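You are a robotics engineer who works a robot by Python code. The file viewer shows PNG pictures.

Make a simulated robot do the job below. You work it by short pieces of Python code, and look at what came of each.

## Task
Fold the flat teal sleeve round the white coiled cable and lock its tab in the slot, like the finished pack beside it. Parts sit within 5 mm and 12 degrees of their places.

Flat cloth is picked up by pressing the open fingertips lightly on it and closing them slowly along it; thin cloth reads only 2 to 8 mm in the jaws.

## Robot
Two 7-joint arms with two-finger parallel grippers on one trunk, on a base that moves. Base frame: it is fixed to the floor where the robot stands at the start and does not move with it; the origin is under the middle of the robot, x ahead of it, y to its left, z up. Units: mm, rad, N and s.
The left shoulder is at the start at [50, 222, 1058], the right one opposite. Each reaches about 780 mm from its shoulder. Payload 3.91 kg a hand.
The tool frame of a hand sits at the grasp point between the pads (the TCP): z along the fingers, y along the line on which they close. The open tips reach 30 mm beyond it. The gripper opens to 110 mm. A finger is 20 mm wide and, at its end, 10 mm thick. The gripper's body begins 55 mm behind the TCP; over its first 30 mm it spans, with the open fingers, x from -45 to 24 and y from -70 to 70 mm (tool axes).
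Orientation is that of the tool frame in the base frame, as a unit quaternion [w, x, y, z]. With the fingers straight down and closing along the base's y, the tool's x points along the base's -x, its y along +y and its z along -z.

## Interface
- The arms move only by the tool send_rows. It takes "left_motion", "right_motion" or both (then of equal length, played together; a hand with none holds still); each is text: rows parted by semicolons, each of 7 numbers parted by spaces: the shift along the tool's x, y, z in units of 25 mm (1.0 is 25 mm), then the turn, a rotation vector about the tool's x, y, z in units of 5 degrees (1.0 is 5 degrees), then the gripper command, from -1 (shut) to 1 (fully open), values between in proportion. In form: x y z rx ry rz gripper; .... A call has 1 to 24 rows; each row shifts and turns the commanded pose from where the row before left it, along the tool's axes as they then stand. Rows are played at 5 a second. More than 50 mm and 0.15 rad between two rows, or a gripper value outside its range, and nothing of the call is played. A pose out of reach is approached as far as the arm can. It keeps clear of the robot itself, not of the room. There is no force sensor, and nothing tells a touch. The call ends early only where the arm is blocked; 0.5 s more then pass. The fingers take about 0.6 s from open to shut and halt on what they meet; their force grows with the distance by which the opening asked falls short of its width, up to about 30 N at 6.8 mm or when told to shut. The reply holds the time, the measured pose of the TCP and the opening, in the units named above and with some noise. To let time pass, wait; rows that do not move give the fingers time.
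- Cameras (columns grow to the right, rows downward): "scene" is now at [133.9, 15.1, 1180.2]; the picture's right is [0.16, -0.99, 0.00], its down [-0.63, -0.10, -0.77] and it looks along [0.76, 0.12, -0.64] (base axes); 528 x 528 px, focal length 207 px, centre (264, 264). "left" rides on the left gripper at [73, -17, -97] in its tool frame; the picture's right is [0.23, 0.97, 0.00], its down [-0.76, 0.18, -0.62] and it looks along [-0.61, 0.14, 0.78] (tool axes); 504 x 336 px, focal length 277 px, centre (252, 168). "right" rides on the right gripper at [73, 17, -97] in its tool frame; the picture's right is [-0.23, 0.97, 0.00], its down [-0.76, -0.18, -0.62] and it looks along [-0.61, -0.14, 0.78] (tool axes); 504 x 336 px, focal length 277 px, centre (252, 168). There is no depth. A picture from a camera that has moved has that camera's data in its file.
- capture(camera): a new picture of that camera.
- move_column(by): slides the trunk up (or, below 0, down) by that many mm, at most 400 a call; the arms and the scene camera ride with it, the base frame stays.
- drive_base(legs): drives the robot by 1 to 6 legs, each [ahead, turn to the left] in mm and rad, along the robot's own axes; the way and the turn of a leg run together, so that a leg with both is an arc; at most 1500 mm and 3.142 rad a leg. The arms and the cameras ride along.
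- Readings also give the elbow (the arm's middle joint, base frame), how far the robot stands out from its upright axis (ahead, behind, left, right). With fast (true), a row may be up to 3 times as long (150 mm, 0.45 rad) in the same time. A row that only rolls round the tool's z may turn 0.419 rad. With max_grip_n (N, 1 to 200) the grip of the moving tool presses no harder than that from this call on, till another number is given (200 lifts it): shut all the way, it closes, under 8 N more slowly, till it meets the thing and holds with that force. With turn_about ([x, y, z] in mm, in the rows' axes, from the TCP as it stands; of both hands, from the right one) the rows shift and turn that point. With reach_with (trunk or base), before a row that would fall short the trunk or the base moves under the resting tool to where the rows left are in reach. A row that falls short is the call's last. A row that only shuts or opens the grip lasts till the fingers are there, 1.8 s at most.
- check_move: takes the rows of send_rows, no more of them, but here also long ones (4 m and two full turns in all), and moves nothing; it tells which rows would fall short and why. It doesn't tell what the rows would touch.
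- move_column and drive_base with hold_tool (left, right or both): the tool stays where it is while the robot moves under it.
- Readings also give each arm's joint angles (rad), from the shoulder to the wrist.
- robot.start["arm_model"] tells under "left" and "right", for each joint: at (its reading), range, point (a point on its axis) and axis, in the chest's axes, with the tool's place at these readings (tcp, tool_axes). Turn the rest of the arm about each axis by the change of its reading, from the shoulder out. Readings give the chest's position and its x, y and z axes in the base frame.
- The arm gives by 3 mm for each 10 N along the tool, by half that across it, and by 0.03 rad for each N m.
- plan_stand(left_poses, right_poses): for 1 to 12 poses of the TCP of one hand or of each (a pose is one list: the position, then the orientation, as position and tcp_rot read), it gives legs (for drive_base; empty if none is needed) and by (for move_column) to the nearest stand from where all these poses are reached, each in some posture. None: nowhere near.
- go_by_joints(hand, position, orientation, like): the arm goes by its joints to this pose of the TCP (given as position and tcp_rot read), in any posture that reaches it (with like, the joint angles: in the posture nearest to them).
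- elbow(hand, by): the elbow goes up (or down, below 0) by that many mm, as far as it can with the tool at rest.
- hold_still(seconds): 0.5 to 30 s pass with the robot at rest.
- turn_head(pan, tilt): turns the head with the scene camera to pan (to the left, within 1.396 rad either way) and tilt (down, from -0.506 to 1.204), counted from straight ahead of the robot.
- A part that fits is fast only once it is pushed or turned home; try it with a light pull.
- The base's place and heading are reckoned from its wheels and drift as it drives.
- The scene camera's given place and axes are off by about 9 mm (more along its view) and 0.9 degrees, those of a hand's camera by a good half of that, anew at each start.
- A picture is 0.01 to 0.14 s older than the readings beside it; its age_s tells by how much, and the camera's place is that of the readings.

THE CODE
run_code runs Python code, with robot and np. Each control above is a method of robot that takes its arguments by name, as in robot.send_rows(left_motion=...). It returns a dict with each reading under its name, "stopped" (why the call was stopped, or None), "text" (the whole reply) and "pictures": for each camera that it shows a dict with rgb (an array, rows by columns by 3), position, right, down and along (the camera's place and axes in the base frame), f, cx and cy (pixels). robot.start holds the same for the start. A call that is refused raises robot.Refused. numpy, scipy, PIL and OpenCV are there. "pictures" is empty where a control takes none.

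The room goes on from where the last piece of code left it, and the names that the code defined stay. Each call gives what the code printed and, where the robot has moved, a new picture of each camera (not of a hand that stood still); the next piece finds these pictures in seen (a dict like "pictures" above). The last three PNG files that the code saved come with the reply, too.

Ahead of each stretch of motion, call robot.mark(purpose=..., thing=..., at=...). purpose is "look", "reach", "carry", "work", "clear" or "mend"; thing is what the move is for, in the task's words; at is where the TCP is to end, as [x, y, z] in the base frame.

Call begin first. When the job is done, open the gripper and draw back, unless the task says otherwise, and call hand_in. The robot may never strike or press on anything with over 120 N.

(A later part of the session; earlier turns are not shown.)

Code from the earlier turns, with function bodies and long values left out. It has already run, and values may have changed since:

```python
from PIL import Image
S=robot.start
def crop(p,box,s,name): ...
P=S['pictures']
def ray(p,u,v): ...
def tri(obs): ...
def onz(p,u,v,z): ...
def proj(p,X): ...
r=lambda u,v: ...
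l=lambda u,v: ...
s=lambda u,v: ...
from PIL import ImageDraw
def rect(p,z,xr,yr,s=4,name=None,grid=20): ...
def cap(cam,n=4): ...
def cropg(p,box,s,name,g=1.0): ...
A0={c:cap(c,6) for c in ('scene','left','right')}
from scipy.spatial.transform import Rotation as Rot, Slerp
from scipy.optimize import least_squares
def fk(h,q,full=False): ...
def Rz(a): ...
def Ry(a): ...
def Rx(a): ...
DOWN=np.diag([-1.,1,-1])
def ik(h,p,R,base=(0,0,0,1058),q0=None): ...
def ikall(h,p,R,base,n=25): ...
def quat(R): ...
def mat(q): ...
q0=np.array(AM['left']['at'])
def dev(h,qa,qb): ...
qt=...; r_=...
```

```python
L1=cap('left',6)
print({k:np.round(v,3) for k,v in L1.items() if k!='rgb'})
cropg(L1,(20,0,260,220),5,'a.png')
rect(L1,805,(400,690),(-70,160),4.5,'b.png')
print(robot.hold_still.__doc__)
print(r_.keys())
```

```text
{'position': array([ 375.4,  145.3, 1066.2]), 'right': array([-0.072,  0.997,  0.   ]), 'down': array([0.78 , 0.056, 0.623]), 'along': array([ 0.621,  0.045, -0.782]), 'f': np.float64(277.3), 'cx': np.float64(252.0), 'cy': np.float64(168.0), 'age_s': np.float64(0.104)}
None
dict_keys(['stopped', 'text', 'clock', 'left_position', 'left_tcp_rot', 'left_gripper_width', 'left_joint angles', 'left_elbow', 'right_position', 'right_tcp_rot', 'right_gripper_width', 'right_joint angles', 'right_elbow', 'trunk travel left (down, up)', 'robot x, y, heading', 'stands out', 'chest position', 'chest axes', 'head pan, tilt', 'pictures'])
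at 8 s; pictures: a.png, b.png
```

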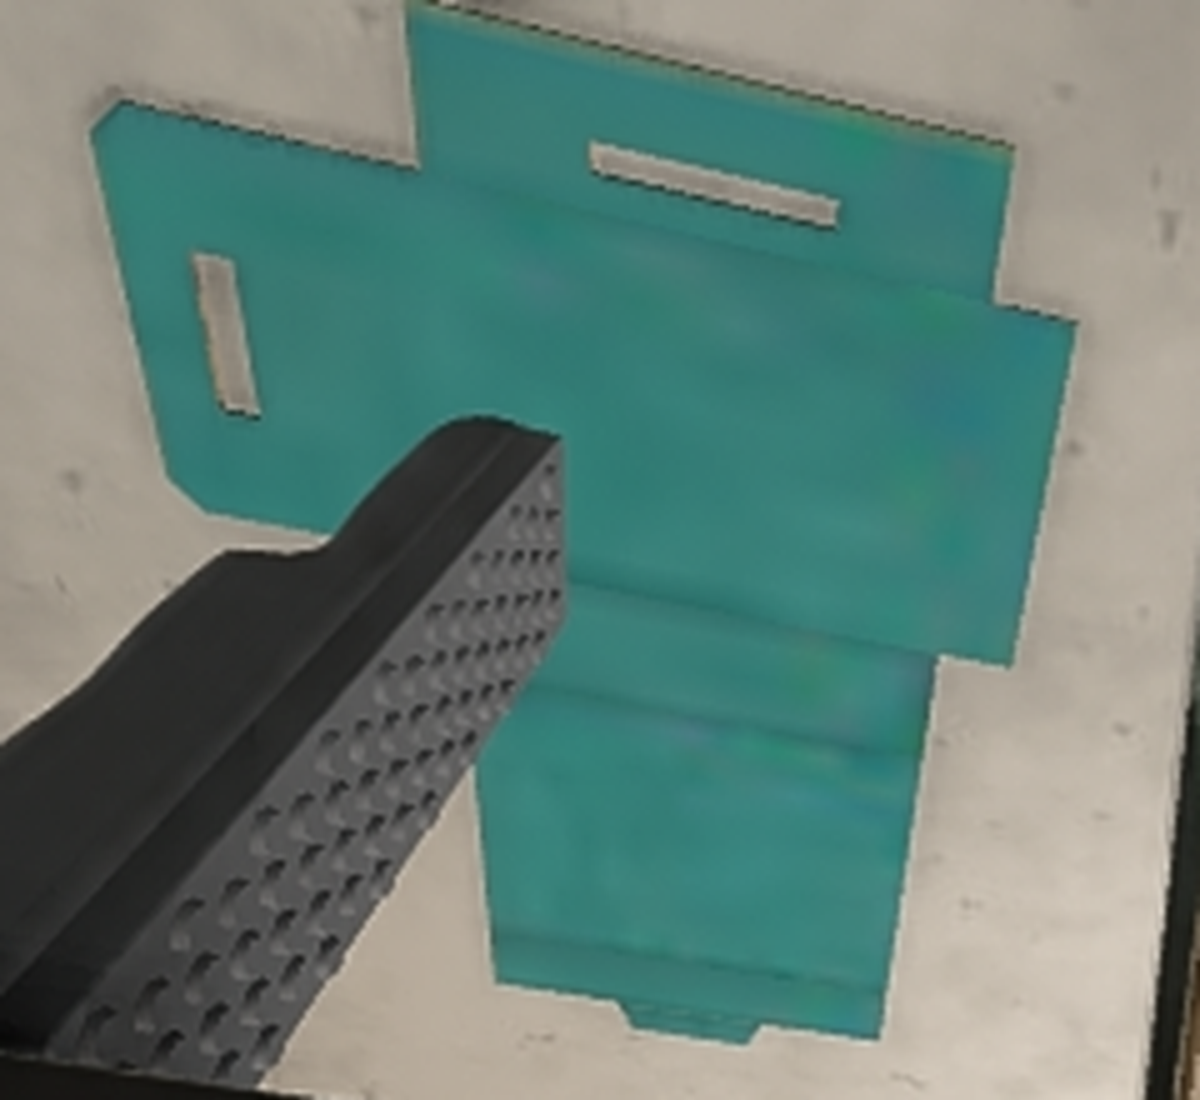

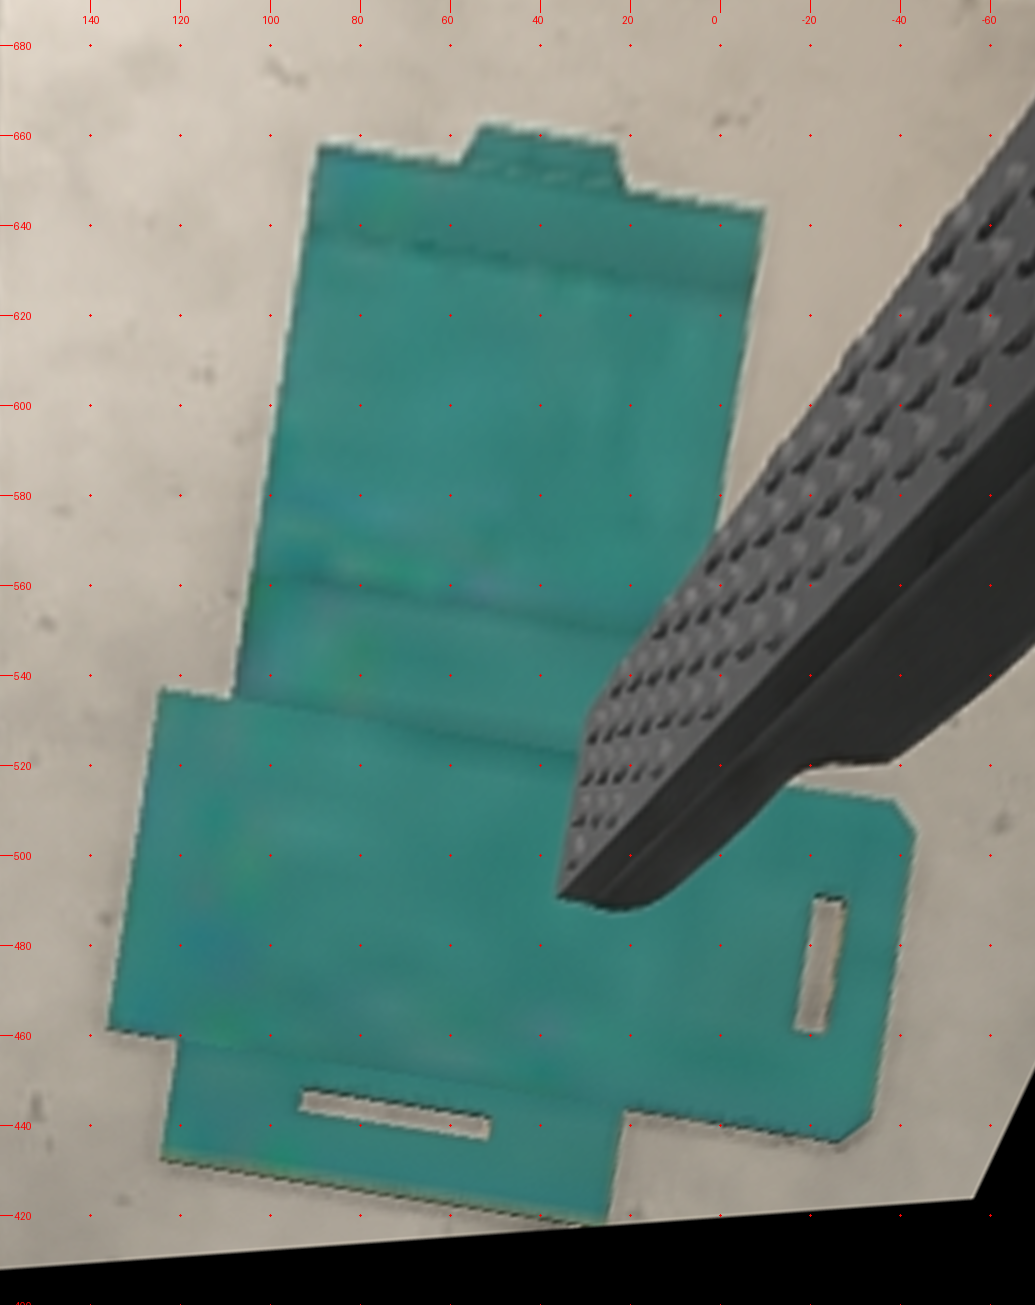

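```python
def toolcam(p,pos,R):
    C=np.array([p['right'],p['down'],p['along']]).T
    return R.T@(np.array(p['position'])-pos),R.T@C
tL,CL=toolcam(P['left'],np.array(S['left_position']),mat(S['left_tcp_rot']))
tR,CR=toolcam(P['right'],np.array(S['right_position']),mat(S['right_tcp_rot']))
print(tL,CL.T,tR,CR.T)
print(toolcam(L1,np.array(r_['left_position']),mat(r_['left_tcp_rot'])))
def mk(t,C,like): return dict(like,position=t,right=C[:,0],down=C[:,1],along=C[:,2])
for nm,t,C,p in (('l',tL,CL,L1),('r',tR,CR,A0['right'])):
    print(nm,np.round(proj(mk(t,C,p),[[10,-55,30],[-10,-55,30],[10,55,30],[-10,55,30]]),1).tolist())
def zoomgrid(p,box,s,g=0.6,pts=None,lines=None):
    a=(255*(p['rgb']/255.)**g).astype(np.uint8)
    im=Image.fromarray(a).crop(box); im=im.resize((int(im.width*s),int(im.height*s)),Image.BICUBIC);d=ImageDraw.Draw(im)
    st=10 if s>=4 else 20
    for u in range(-(-box[0]//st)*st,box[2],st): d.line([((u-box[0])*s,0),((u-box[0])*s,8)],fill='red');d.text(((u-box[0])*s+2,8),str(u),fill='red')
    for v in range(-(-box[1]//st)*st,box[3],st): d.line([(0,(v-box[1])*s),(8,(v-box[1])*s)],fill='red');d.text((10,(v-box[1])*s-4),str(v),fill='red')
    if pts is not None:
        for u,v in pts: x,y=(u-box[0])*s,(v-box[1])*s;d.ellipse([x-3,y-3,x+3,y+3],outline='red')
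    if lines is not None:
        for ln in lines: d.line([((u-box[0])*s,(v-box[1])*s) for u,v in ln],fill='yellow')
    return im
def montage(ims,name,cols=2):
    w=max(i.width for i in ims);h=max(i.height for i in ims);rows=-(-len(ims)//cols)
    M=Image.new('RGB',(w*cols,h*rows))
    for k,i in enumerate(ims): M.paste(i,((k%cols)*w,(k//cols)*h))
    M.save(name)
montage([zoomgrid(L1,(90,70,150,140),10),zoomgrid(L1,(335,125,395,195),10),zoomgrid(A0['right'],(105,120,165,190),10),zoomgrid(A0['right'],(345,70,405,140),10)],'a.png')
```

```text
[ 73.47166464 -16.30585667 -97.14707166] [[ 0.22460633  0.97450621  0.00104689]
 [-0.76235839  0.17635448 -0.62267724]
 [-0.60699753  0.13907     0.782415  ]] [ 72.60508599  15.79491401 -97.51401017] [[-0.2289002   0.9734002   0.0011046 ]
 [-0.76324303 -0.17875697 -0.62093351]
 [-0.60423327 -0.14286673  0.78382587]]
(array([ 72.78283897, -15.53561854, -95.43308078]), array([[ 0.22479082, -0.76123907, -0.60818653],
       [ 0.97443724,  0.17420475,  0.14200797],
       [-0.00207959, -0.62447748,  0.78097894]]))
l [[143.6, 89.4], [144.1, 125.2], [355.8, 133.9], [340.1, 162.9]]
r [[149.9, 132.9], [165.6, 162.0], [362.4, 87.4], [362.0, 123.5]]
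at 8 s; pictures: a.png
```

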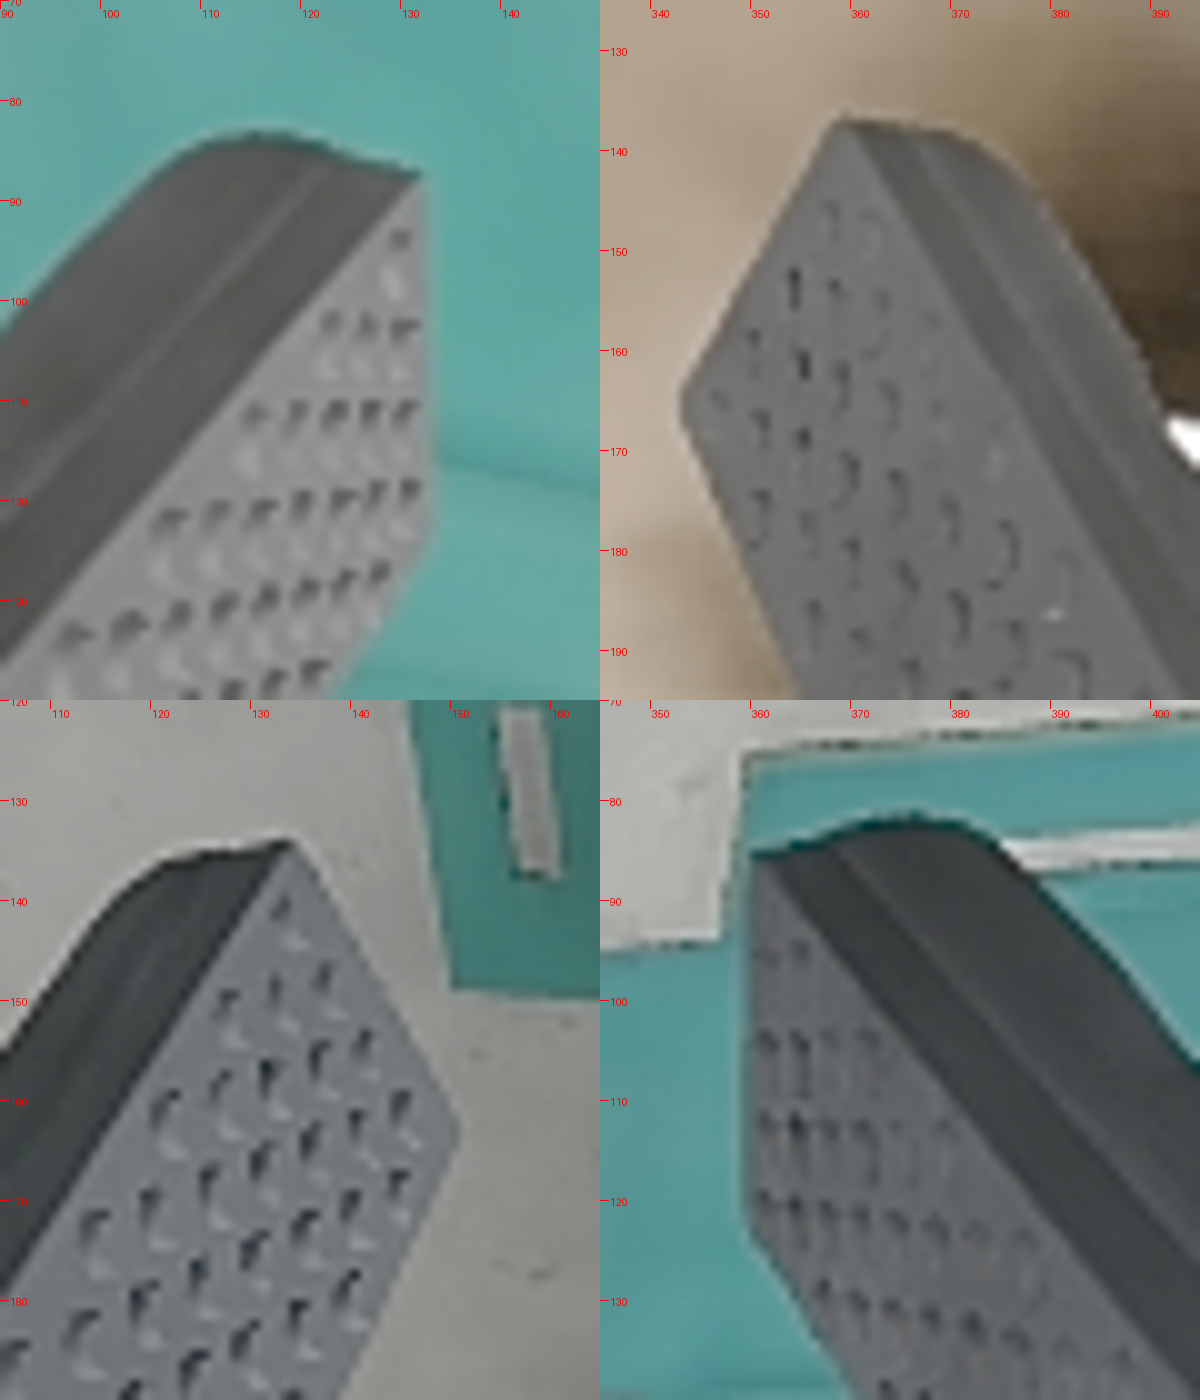

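```python
for i in range(4):
    c=robot.capture(camera='left');p=c['pictures']['left'];print(p['position'],p['along'],p['right'],p['age_s'],[k for k in c.keys()])
for i in range(2):
    c=robot.capture(camera='right');p=c['pictures']['right'];print(p['position'],p['along'],p['age_s'])
print(seen['left']['position'],A0['right']['position'],A0['left']['position'])
```

```text
[ 375.4  145.3 1066.2] [ 0.6211  0.0455 -0.7824] [-7.250e-02  9.974e-01  4.000e-04] 0.104 ['stopped', 'text', 'taken', 'pictures']
[ 375.4  145.3 1066.2] [ 0.6211  0.0455 -0.7824] [-7.250e-02  9.974e-01  4.000e-04] 0.104 ['stopped', 'text', 'taken', 'pictures']
[ 375.4  145.3 1066.2] [ 0.6211  0.0455 -0.7824] [-7.250e-02  9.974e-01  4.000e-04] 0.104 ['stopped', 'text', 'taken', 'pictures']
[ 375.4  145.3 1066.2] [ 0.6211  0.0455 -0.7824] [-7.250e-02  9.974e-01  4.000e-04] 0.104 ['stopped', 'text', 'taken', 'pictures']
[ 253.2  -88.3 1174.2] [ 0.6056 -0.1413 -0.7831] 0.128
[ 253.2  -88.3 1174.2] [ 0.6056 -0.1413 -0.7831] 0.128
[ 375.4  145.3 1066.2] [ 253.   -88.3 1174.3] [ 275.7  185.  1209. ]
at 8 s; pictures: none, as the robot has not moved
```

```python
from scipy.ndimage import map_coordinates
CAL={'left':np.zeros(6),'right':np.zeros(6),'scene':np.zeros(6)}
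def corr(p,cam,c=None):
    c=CAL[cam] if c is None else c
    C=np.array([p['right'],p['down'],p['along']],float).T
    U,_,Vt=np.linalg.svd(C);C=U@Vt
    C2=C@Rot.from_rotvec(c[3:]).as_matrix()
    return dict(p,position=np.array(p['position'])+C@c[:3],right=C2[:,0],down=C2[:,1],along=C2[:,2])
DN=['W','nw','s0','s1','sw','B','vl','vr','end','tab','tw']
D0=np.array([50,26.5,7.5,12.3,21,76,65.5,-108,198,208.5,16.])
def outline(D):
    W,nw,s0,s1,sw,B,vl,vr,end,tab,tw=D
    return [((-nw,W),(-nw,-W)),((-nw,-W),(0,-W)),((0,W),(-nw,W)),((0,-W),(0,vr+6)),((6,vr),(B-6,vr)),((B,vr+6),(B,-W)),((B,-W),(end,-W)),((end,-W),(end,-20)),
     ((tab,-14),(tab,14)),((end,20),(end,W)),((end,W),(B,W)),((B,W),(B,vl)),((B,vl),(0,vl)),((0,vl),(0,W)),((-s1,-sw),(-s1,sw)),((-s0,sw),(-s0,-sw)),((-s0,-sw),(-s1,-sw)),((-s1,sw),(-s0,sw))]
def s2w(sp,uv):
    uv=np.atleast_2d(np.array(uv,float));c,s_=np.cos(sp[2]),np.sin(sp[2])
    h=uv[:,2] if uv.shape[1]>2 else 0*uv[:,0]
    return np.stack([sp[0]+c*uv[:,0]-s_*uv[:,1],sp[1]+s_*uv[:,0]+c*uv[:,1],sp[3]+h],-1)
def samp(img,pts): return map_coordinates(img,[pts[...,1]-0.5,pts[...,0]-0.5],order=1,mode='nearest')
def find_edges(p,sp,D,rad=3.0):
    rgb=p['rgb'].astype(float);red=rgb[...,0];teal=(rgb[...,1]-rgb[...,0])/(rgb[...,1]+1);out=[]
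    for k,(a,b) in enumerate(outline(D)):
        A,B=proj(p,s2w(sp,[a,b]));Ln=np.linalg.norm(B-A);t=(B-A)/Ln;n=np.array([-t[1],t[0]])
        cen=proj(p,s2w(sp,[(np.array(a)+b)/2+0.5*np.array([-(b[1]-a[1]),b[0]-a[0]])/np.linalg.norm(np.array(b)-a)]))[0]
        if (cen-(A+B)/2)@n<0:n=-n
        for s_ in (np.arange(2,Ln-1.9,2.) if Ln>4 else [Ln/2]):
            c=A+t*s_
            if not(4<c[0]<rgb.shape[1]-4 and 3<c[1]<rgb.shape[0]-4):continue
            rr=rad if k<14 or k>15 else min(rad,2.2)
            o=np.arange(-rr,rr+.01,.1);q=c+o[:,None]*n;v=samp(red,q);tl=samp(teal,q)
            if v[0]>v[-1]: v=v[::-1];tl=tl[::-1];o=o[::-1];q=q[::-1]
            if tl[0]<0.35 or v[-1]-v[0]<45: continue
            i=np.argmax(v>(v[0]+v[-1])/2)
            out.append((k,q[i]))
    return out
def edge_res(p,sp,D,E):
    L=[proj(p,s2w(sp,[a,b])) for a,b in outline(D)]
    res=[]
    for k,q in E:
        A,B=L[k];t=(B-A)/np.linalg.norm(B-A);res.append((q-A)@np.array([-t[1],t[0]]))
    return np.array(res)
views=[('left',A0['left']),('left',L1),('right',A0['right']),('scene',A0['scene'])]
inits=[(67.5,452,805),(70.7,451.3,805),(68.5,450.5,805),(78,444.5,803)]
EDG=[]
for (cam,p),(y,x,z) in zip(views,inits):
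    sp=np.array([x,y,np.radians(-8.6),z])
    for rad in (4,3,2.5):
        E=find_edges(p,sp,D0,rad)
        sp=least_squares(lambda s_:edge_res(p,s_,D0,E),sp,loss='soft_l1',f_scale=.3).x
    EDG.append(E);print(cam,len(E),np.round(sp,3),np.std(edge_res(p,sp,D0,E)))
montage([zoomgrid(views[1][1],(20,0,260,220),3,pts=[q for k,q in EDG[1]]),zoomgrid(views[2][1],(300,55,460,210),4,pts=[q for k,q in EDG[2]])],'a.png')
```

```text
left 183 [ 4.48658e+02  6.92990e+01 -1.56000e-01  8.12080e+02] 0.38557443721005175
left 272 [ 4.50762e+02  7.17240e+01 -1.57000e-01  8.07779e+02] 0.5488855663196994
right 172 [ 4.48598e+02  6.64740e+01 -1.46000e-01  8.08748e+02] 0.39230873823463097
scene 105 [ 4.47737e+02  7.82580e+01 -1.52000e-01  7.99913e+02] 0.5807999002595381
at 8 s; pictures: a.png
```

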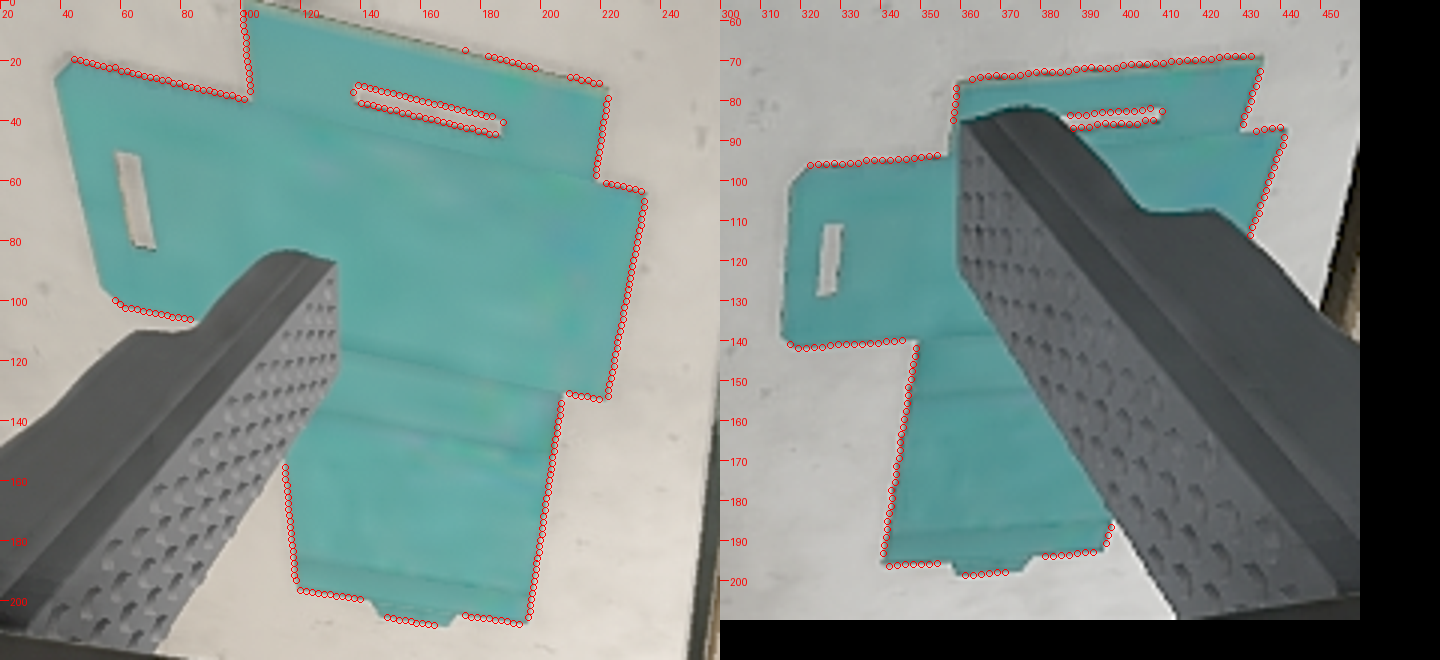

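```python
D0[7]=-111.5
def get_edges(p,sp,D,rads=(4,3,2.5)):
    sp=np.array(sp,float)
    for rad in rads:
        E=find_edges(p,sp,D,rad)
        sp=least_squares(lambda s_:edge_res(p,s_,D,E),sp,loss='soft_l1',f_scale=.3).x
    return E,sp
EDG=[get_edges(p,[x,y,np.radians(-8.6),z],D0)[0] for (cam,p),(y,x,z) in zip(views,inits)]
FING={'left':np.array([(132.4,87.2),(133.6,123.2),(358.7,136.3),(342.5,165.3)]),'right':np.array([(134.3,133.5),(151.2,163.3),(359.8,85.2),(359.3,122.7)])}
# nominal camera in tool axes (mirror-averaged)
CN={'left':np.array([[0.2270,0.9739,0.0],[-0.7625,0.1777,-0.6221],[-0.6059,0.1412,0.7829]]).T}
CN['right']=np.diag([1,-1,1.])@CN['left']@np.diag([-1,1,1.])
TN={'left':np.array([73,-16.6,-97.2]),'right':np.array([73,16.6,-97.2])}
def toolview(cam,c=None): return corr(mk(TN[cam],CN[cam],P[cam]),cam,c)
def bundle(views,EDG,x0=None,zprior=None,extra=None):
    n=len(views)
    def unpack(x): return x[:4],x[4:15],{'left':x[15:21],'right':x[21:27],'scene':x[27:33]},x[33:36],x[36:].reshape(n,6)
    def f(x):
        sp,D,c,fg,dv=unpack(x);res=[]
        for (cam,p),E,d in zip(views,EDG,dv):
            e=edge_res(corr(p,cam,c[cam]+d),sp,D,E)/0.3
            res.append(np.sign(e)*np.sqrt(2*(np.sqrt(1+e*e)-1))*0.35);res.append(d/np.array([.5,.5,.5,.002,.002,.002]))
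        for cam in ('left','right'):
            w,g,z=fg;res.append(((proj(toolview(cam,c[cam]),[[w,-g,z],[-w,-g,z],[w,g,z],[-w,g,z]])-FING[cam])/0.5).ravel())
            res.append(c[cam]/np.array([3,3,4,.006,.006,.006]))
        res.append(c['scene']/np.array([5,5,8,.01,.01,.01]));res.append((fg-[10,55,30])/np.array([1,3,3]));res.append((D-D0)/5)
        if zprior: res.append([(sp[3]-zprior[0])/zprior[1]])
        if extra: res.append(extra(sp,D,c,fg))
        return np.concatenate(res)
    if x0 is None: x0=np.r_[450,70,-.152,806,D0,np.zeros(18),10,55,30]
    x0=np.r_[x0[:36],np.zeros(6*n)]
    s_=least_squares(f,x0,x_scale='jac');sd=np.sqrt(np.diag(np.linalg.inv(s_.jac.T@s_.jac)))
    sp,D,c,fg,dv=unpack(s_.x)
    print('sp',np.round(sp,3),np.round(sd[:4],3),'cost',round(s_.cost,1));print(dict(zip(DN,np.round(D,1).tolist())))
    for k in c:print(k,np.round(c[k][:3],1),np.round(np.degrees(c[k][3:]),2))
    print('finger',np.round(fg,1),np.round(sd[33:36],1));print(np.round(dv[:,:3],1).tolist())
    return s_.x,sp,D,c
XB,SP,DIM,c=bundle(views,EDG);CAL.update(c)
```

```text
sp [ 4.51788e+02  7.27620e+01 -1.46000e-01  8.04165e+02] [1.848e+00 6.340e-01 2.000e-03 2.866e+00] cost 20.9
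{'W': 50.0, 'nw': 26.9, 's0': 6.4, 's1': 11.0, 'sw': 21.2, 'B': 76.7, 'vl': 66.0, 'vr': -111.5, 'end': 201.2, 'tab': 210.6, 'tw': 16.0}
left [ 0.5 -0.6  1.9] [ 0.02  0.46 -0.25]
right [3.3 0.6 1.9] [0.08 0.2  0.01]
scene [ 4.6 -5.7  1.4] [-0.06  0.04 -0.13]
finger [10.  57.8 29.8] [0.2 1.2 2.3]
[[0.2, 0.0, 0.2], [-0.3, 0.1, -0.1], [0.0, -0.2, -0.1], [0.0, -0.1, 0.0]]
at 8 s; pictures: none, as the robot has not moved
```

```python
from scipy.interpolate import PchipInterpolator
CMD={'left':[np.array([450,150,970.]),Rz(-9)@DOWN,110.],'right':[np.array([325.8,-103.9,1076.9]),DOWN.copy(),110.]}
LAST={'r':r_};LOG=[]
def meas(h,r=None):
    r=r or LAST['r'];return np.array(r[h+'_position'],float),mat(r[h+'_tcp_rot']),r[h+'_gripper_width']
def camtool(h,p=None):
    p=p or robot.capture(camera=h)['pictures'][h]
    C=np.array([p['right'],p['down'],p['along']],float).T;U,_,Vt=np.linalg.svd(C@CN[h].T);R=U@Vt
    return np.array(p['position'])-R@TN[h],R
def sample_path(h,wps,n=None,v=150,w=40,ease=True):
    W=[CMD[h]]
    for x in wps:
        x=list(x)+[None]*(3-len(x));W.append([np.array(x[0],float) if x[0] is not None else W[-1][0],x[1] if x[1] is not None else W[-1][1],x[2] if x[2] is not None else W[-1][2]])
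    d=[max(np.linalg.norm(b[0]-a[0])/v,np.degrees(Rot.from_matrix(a[1].T@b[1]).magnitude())/w,abs(b[2]-a[2])/200,1e-3) for a,b in zip(W,W[1:])]
    T=np.r_[0,np.cumsum(d)]
    if n is None: n=int(np.clip(np.ceil(T[-1]*5)+1,2,24))
    t=np.arange(1,n+1)/n
    if ease: t=0.45*t+0.55*(0.5-0.5*np.cos(np.pi*t))
    t=np.clip(t*T[-1],0,T[-1])
    pos=PchipInterpolator(T,np.array([x[0] for x in W]))(t);Rs=Slerp(T,Rot.from_matrix([x[1] for x in W]))(t).as_matrix();g=np.interp(t,T,[x[2] for x in W])
    return [[a,b,c_] for a,b,c_ in zip(pos,Rs,g)]
def torows(h,poses):
    p,R,_=CMD[h];rows=[]
    for q,Q,g in poses:
        rows.append(' '.join('%.5f'%x for x in np.r_[R.T@(q-p)/25,np.degrees(Rot.from_matrix(R.T@Q).as_rotvec())/5,np.clip(g/55-1,-1,1)]));p,R=q,Q
    return '; '.join(rows)
def report(r,hs):
    LAST['r']=r
    for h in hs:
        p,R,g=meas(h,r);e=p-CMD[h][0];er=np.degrees(Rot.from_matrix(R@CMD[h][1].T).as_rotvec())
        print(h,'at',np.round(p,1),'err',np.round(e,1),np.round(er,1),'w',g,'q',np.round(r[h+'_joint angles'],2).tolist())
    if r['stopped']: print('STOPPED',r['stopped'],r['text'][:400])
def play(left=None,right=None,check=False,**kw):
    ps={h:x for h,x in (('left',left),('right',right)) if x is not None}
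    n=max(len(x) for x in ps.values())
    ps={h:list(x)+[x[-1]]*(n-len(x)) for h,x in ps.items()}
    a={h+'_motion':torows(h,x) for h,x in ps.items()}
    if check: print(robot.check_move(**a)['text']);return
    r=robot.send_rows(**a,**kw)
    for h,x in ps.items(): CMD[h]=[np.array(x[-1][0],float),x[-1][1],x[-1][2]]
    report(r,ps.keys());LOG.append(({h:list(CMD[h]) for h in ps},r));return r
def go(h,*wps,n=None,v=150,w=40,check=False,**kw): return play(**{h:sample_path(h,wps,n,v,w)},check=check,**kw)
def sync(h,r=None):
    p,R,g=meas(h,r);CMD[h][0]=p;CMD[h][1]=R
print(camtool('left'))
go('left',([575,105,950],Rz(-105)@DOWN,90),w=30,check=True)
```

```text
(array([450.17143342, 150.37264481, 969.06143393]), array([[-9.87789306e-01,  1.55793660e-01,  7.88470192e-04],
       [ 1.55794076e-01,  9.87789430e-01,  4.96994124e-04],
       [-7.01413989e-04,  6.13764467e-04, -9.99999566e-01]]))
every row is in reach
at 8 s; pictures: scene
```

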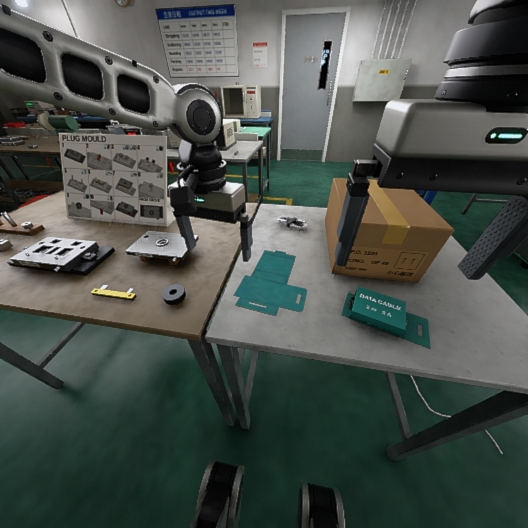

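```python
robot.mark(purpose='reach',thing='white coiled cable',at=[825,22,840])
go('left',([580,100,925],Rz(-55)@DOWN,100),w=30)
L2=cap('left',6);print(camtool('left',L2))
rect(corr(L2,'left'),804,(520,720),(-60,150),6,'a.png')
```

```text
left at [580.7 100.8 924.5] err [ 0.7  0.8 -0.5] [ 0.1  0.2 -0. ] w 99.9 q [1.89, 0.15, -2.09, 0.87, 2.12, -1.44, -0.36]
(array([580.78625922, 100.82562799, 923.98640143]), array([[-0.57327569,  0.81935803, -0.00271821],
       [ 0.81935845,  0.57328016,  0.00125869],
       [ 0.00258961, -0.00150561, -0.99999551]]))
at 10 s; pictures: scene, left, a.png
```

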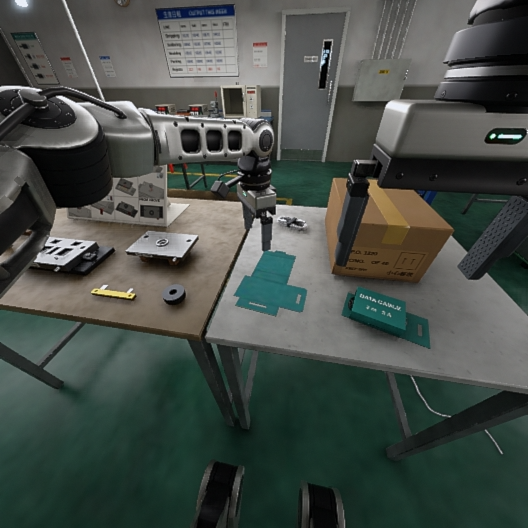

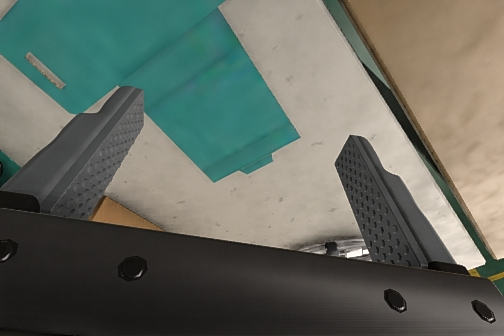

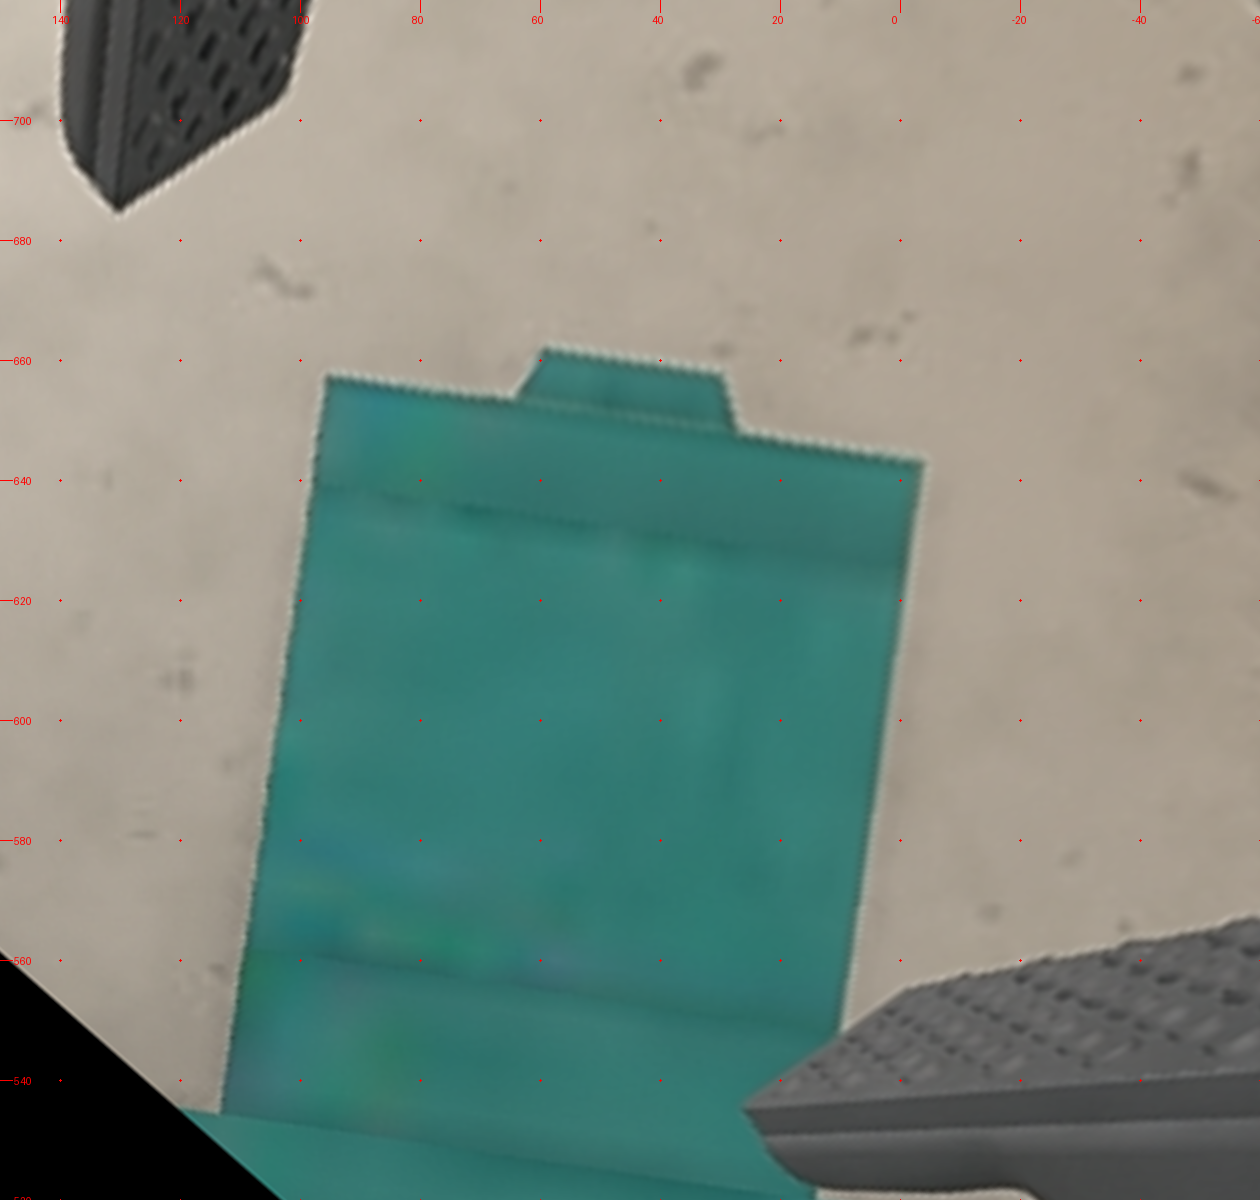

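```python
E2,sp2=get_edges(corr(L2,'left'),SP,DIM);print(len(E2),sp2)
views.append(('left',L2));EDG.append(E2)
XB,SP,DIM,c=bundle(views,EDG,XB);CAL.update(c)
robot.mark(purpose='reach',thing='white coiled cable',at=[825,22,840])
r_=robot.drive_base(legs=[[110,-0.65]],hold_tool='left');print(r_['text']);LAST['r']=r_
```

```text
195 [ 4.51364125e+02  7.49403798e+01 -1.44533027e-01  8.04166797e+02]
sp [ 4.53153e+02  7.32380e+01 -1.45000e-01  8.02219e+02] [9.150e-01 5.420e-01 2.000e-03 2.176e+00] cost 26.1
{'W': 50.1, 'nw': 26.9, 's0': 6.5, 's1': 11.1, 'sw': 21.2, 'B': 76.4, 'vl': 66.1, 'vr': -111.5, 'end': 200.8, 'tab': 210.2, 'tw': 16.0}
left [0.5 0.2 4.4] [ 0.15  0.48 -0.25]
right [3.  1.3 4.4] [0.19 0.3  0.01]
scene [ 4.8 -5.7  3.3] [-0.12 -0.01 -0.13]
finger [ 9.8 56.3 28.2] [0.2 0.8 2. ]
[[0.3, 0.1, 0.2], [-0.0, -0.0, -0.3], [0.1, -0.2, -0.0], [0.0, -0.1, 0.0], [-0.2, 0.3, 0.3]]
clock: 16.4
left_position: [581.3, 95.8, 926.0]
left_tcp_rot: [0.001, 0.467, 0.884, 0.0]
left_gripper_width: 99.9
left_joint angles: [2.649, 1.691, -2.363, 2.164, 1.644, -1.866, 0.22]
left_elbow: [461.2, 345.5, 1026.0]
right_position: [293.5, -315.2, 1077.4]
right_tcp_rot: [0.001, 0.326, 0.945, 0.004]
right_gripper_width: 109.9
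right_joint angles: [1.84, 0.541, -1.115, 1.929, -1.105, 2.012, -1.59]
right_elbow: [120.7, -500.7, 1134.0]
trunk travel left (down, up): [-298.0, 184.0]
robot x, y, heading: [106.0, -32.6, -0.665]
stands out: [378.0, 293.0, 583.0, 427.0]
chest position: [102.0, -33.7, 1056.9]
chest axes: [[0.7892, -0.6142, 0.0], [0.6142, 0.7892, -0.0002], [0.0001, 0.0001, 1.0]]
head pan, tilt: [0.159, 0.691]
at 16 s; pictures: scene, right, left
```

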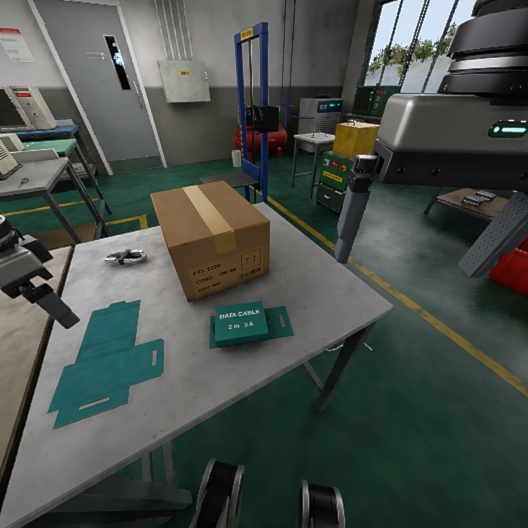

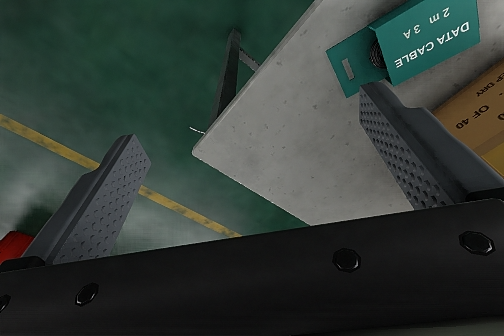

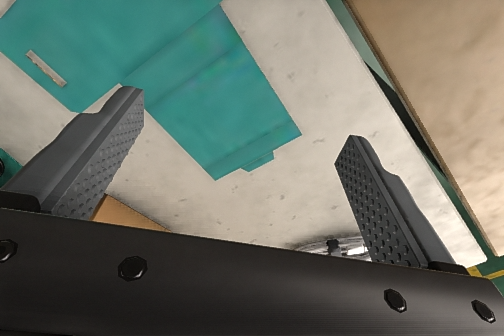

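```python
sync('left');sync('right')
L3=cap('left',4);S3=cap('scene',6)
E3,sp3=get_edges(corr(L3,'left'),SP,DIM);print('left',sp3,SP)
E3,sp3s=get_edges(corr(S3,'scene'),SP,DIM);print('scene',sp3s)
montage([rect(corr(S3,'scene'),820,(720,900),(-80,120),3),rect(corr(A0['scene'],'scene'),820,(720,900),(-80,120),3),zoomgrid(S3,(95,235,155,280),10,1),zoomgrid(A0['scene'],(262,200,322,245),10,1)],'a.png')
cropg(S3,(200,290,300,360),11,'b.png',0.55)
go('left',([800,35,905],Rz(-105)@DOWN,100),w=30,check=True)
```

```text
left [ 4.51598968e+02  7.14156190e+01 -1.54494428e-01  8.02227397e+02] [ 4.53153042e+02  7.32381435e+01 -1.45283383e-01  8.02218610e+02]
scene [ 4.56441277e+02  7.06137853e+01 -1.52800226e-01  7.97164066e+02]
every row is in reach
at 16 s; pictures: scene, a.png, b.png
```

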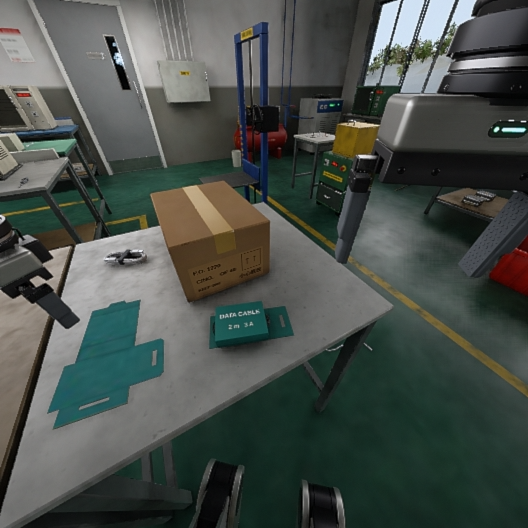

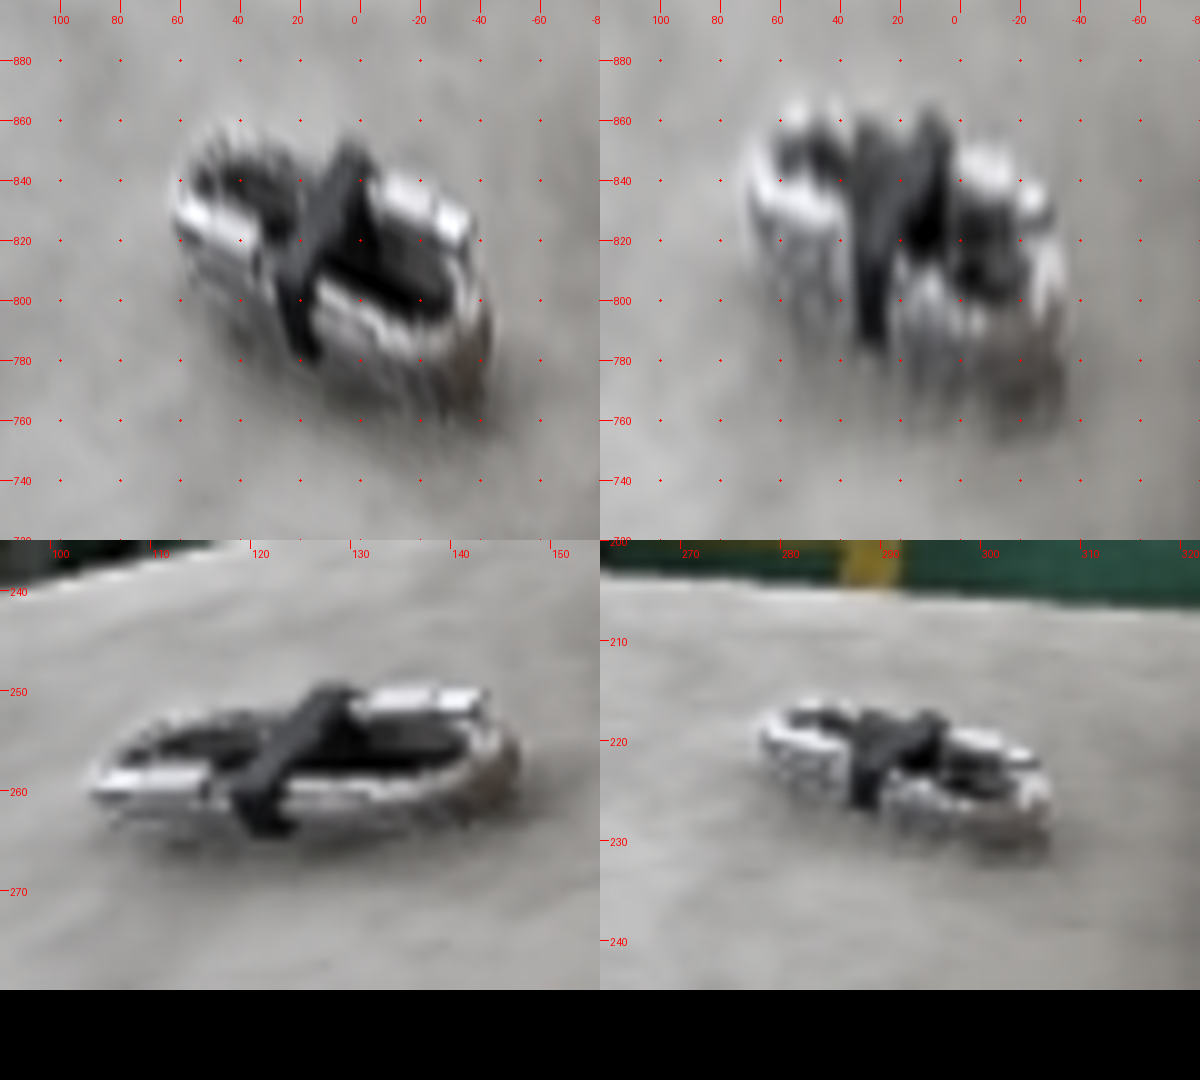

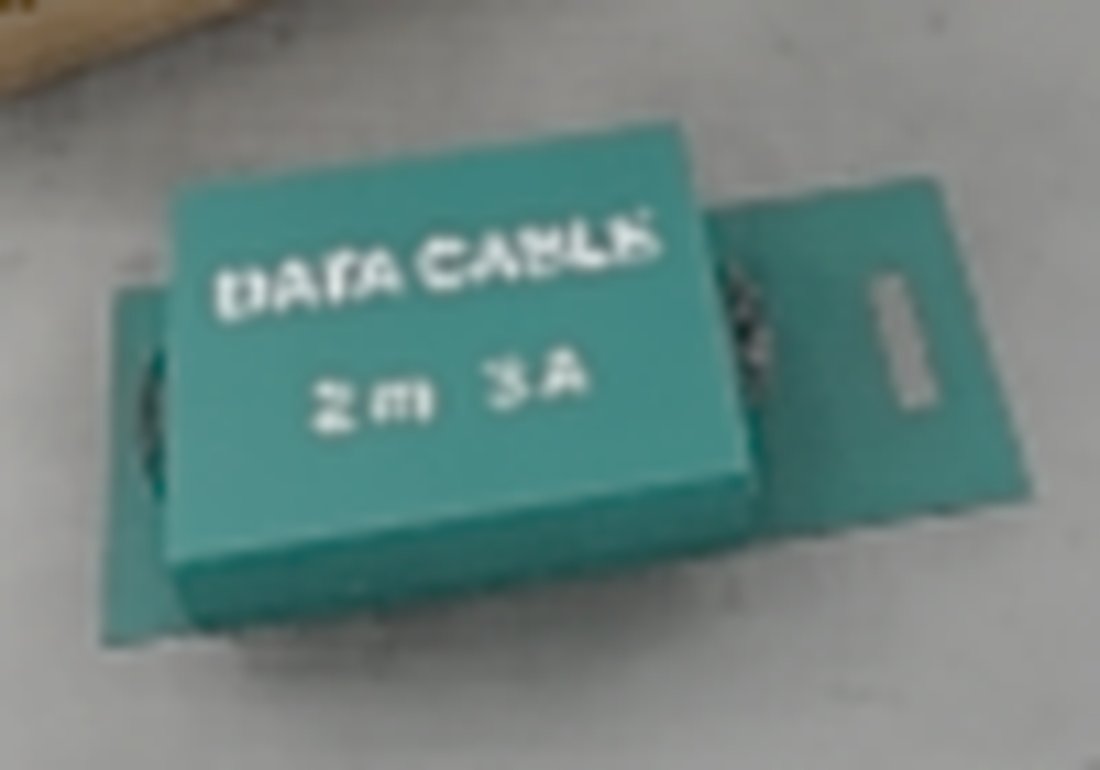

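```python
robot.mark(purpose='reach',thing='white coiled cable',at=[815,10,838])
go('left',([814,16,900],Rz(-115)@DOWN,95),w=30,v=130)
L4=cap('left',6);print(camtool('left',L4))
montage([rect(corr(L4,'left'),z,(750,880),(-65,85),4.5,grid=10) for z in (802,822)],'a.png')
cropg(L4,(130,0,380,200),5,'b.png')
```

```text
left at [815.1  14.3 899.8] err [ 1.1 -1.7 -0.2] [-0.1  0.4 -0.1] w 94.6 q [1.84, 0.88, -2.02, 0.86, 1.86, -1.51, -1.42]
(array([814.76322629,  15.36713318, 898.52307948]), array([[ 0.42481772,  0.90526694, -0.00465546],
       [ 0.90527092, -0.42482996, -0.00201556],
       [-0.0038024 , -0.00335821, -0.99998713]]))
at 19 s; pictures: scene, left, a.png, b.png
```

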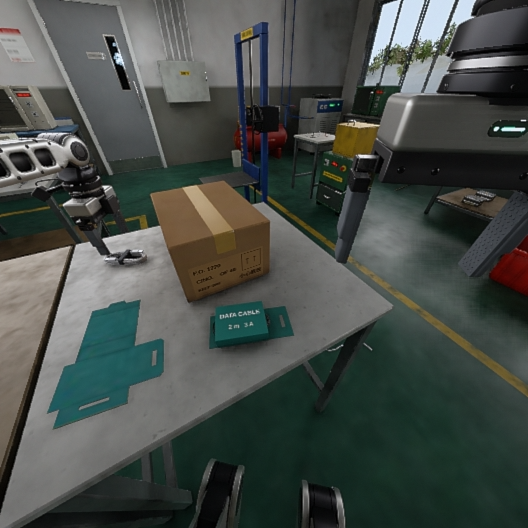

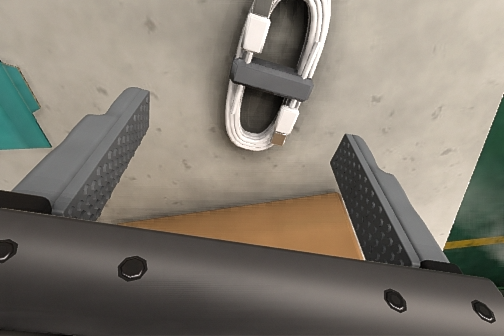

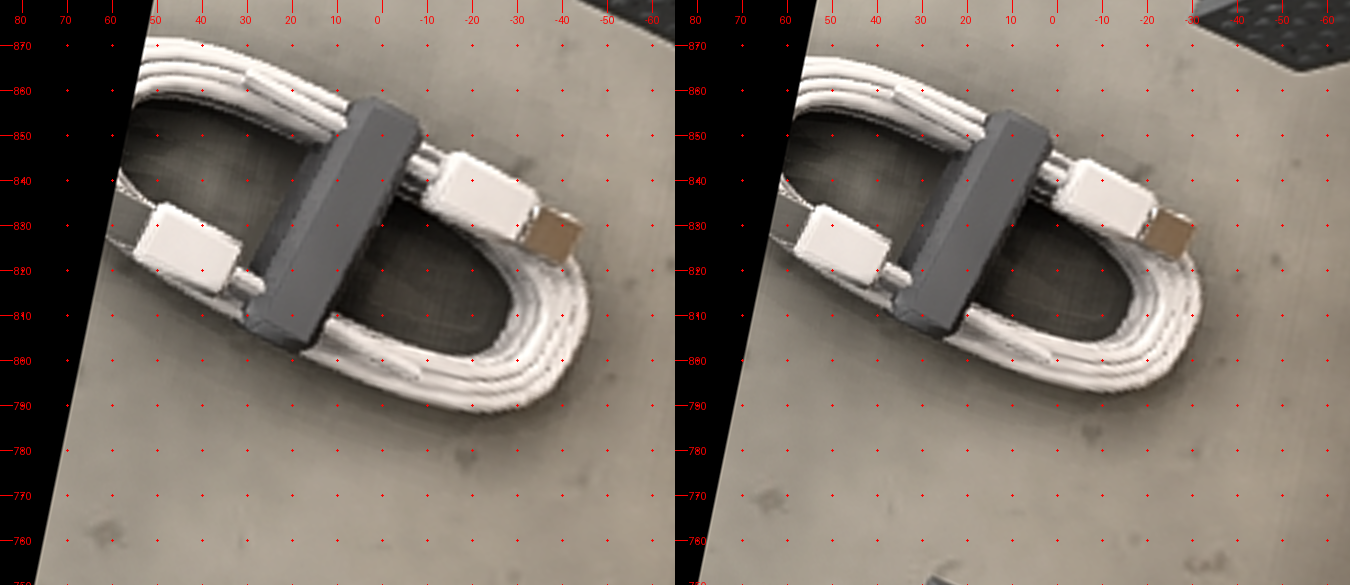

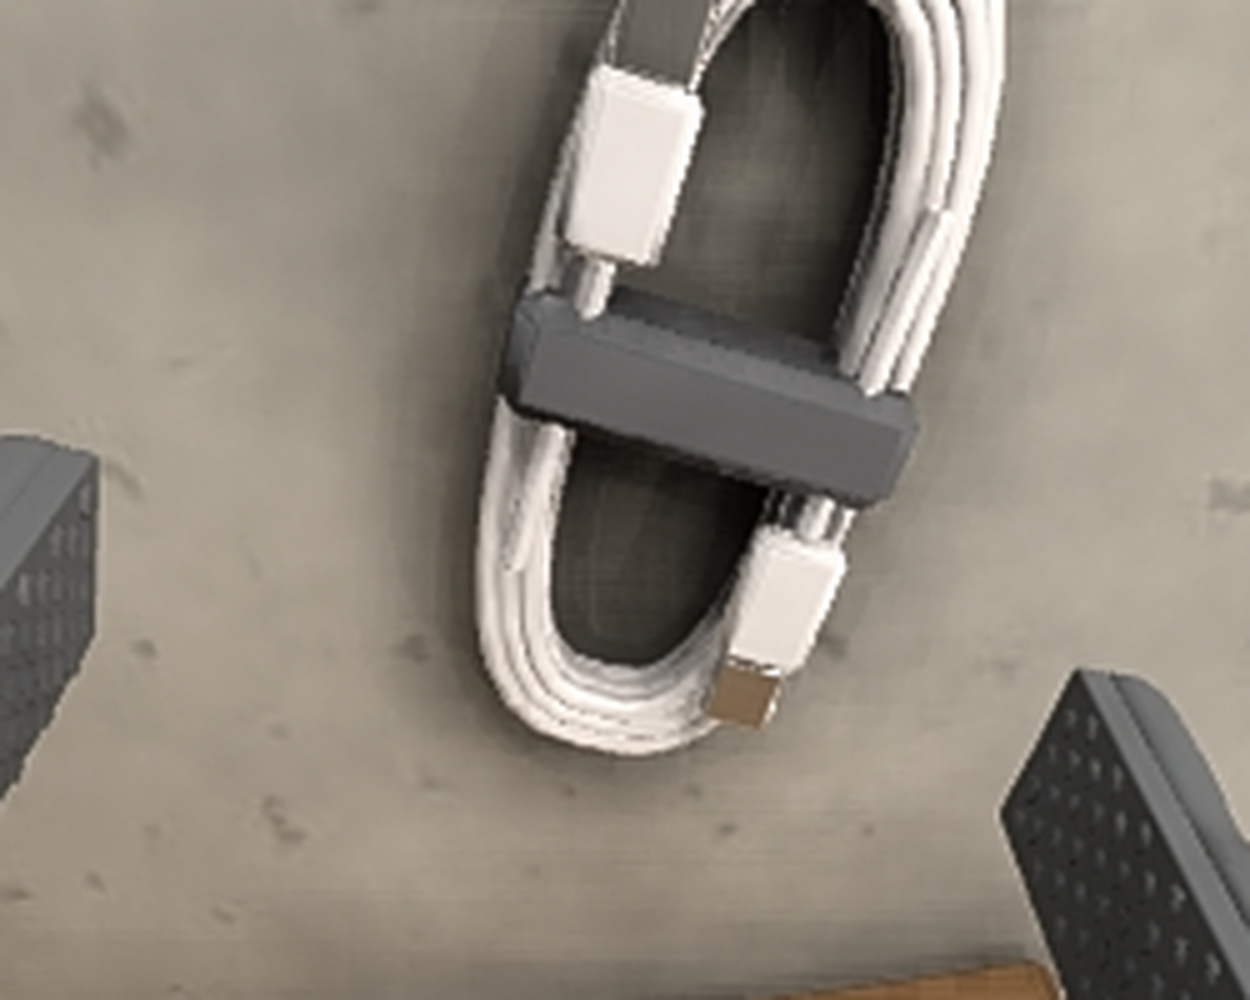

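```python
robot.mark(purpose='reach',thing='white coiled cable',at=[829,18,838])
go('left',([828,18,868],Rz(-115.3)@DOWN,85),([829,18,839],None,78),v=70)
L5=cap('left',6);print(camtool('left',L5))
montage([rect(corr(x,'left'),824,(780,880),(-50,80),5.2,grid=10) for x in (L4,L5)]+[rect(corr(x,'left'),802,(780,880),(-50,80),5.2,grid=10) for x in (L4,L5)],'a.png')
cropg(L5,(130,0,380,220),5,'b.png')
```

```text
left at [828.5  18.2 847.7] err [-0.5  0.2  8.7] [0.2 0.5 0.1] w 77.5 q [1.7, 0.82, -2.01, 0.72, 1.9, -1.42, -1.5]
(array([827.95065492,  18.14318156, 847.7931994 ]), array([[ 0.42423658,  0.9055129 , -0.00834968],
       [ 0.90554967, -0.42423572,  0.00196112],
       [-0.00176642, -0.00839303, -0.99996322]]))
at 21 s; pictures: scene, left, a.png, b.png
```

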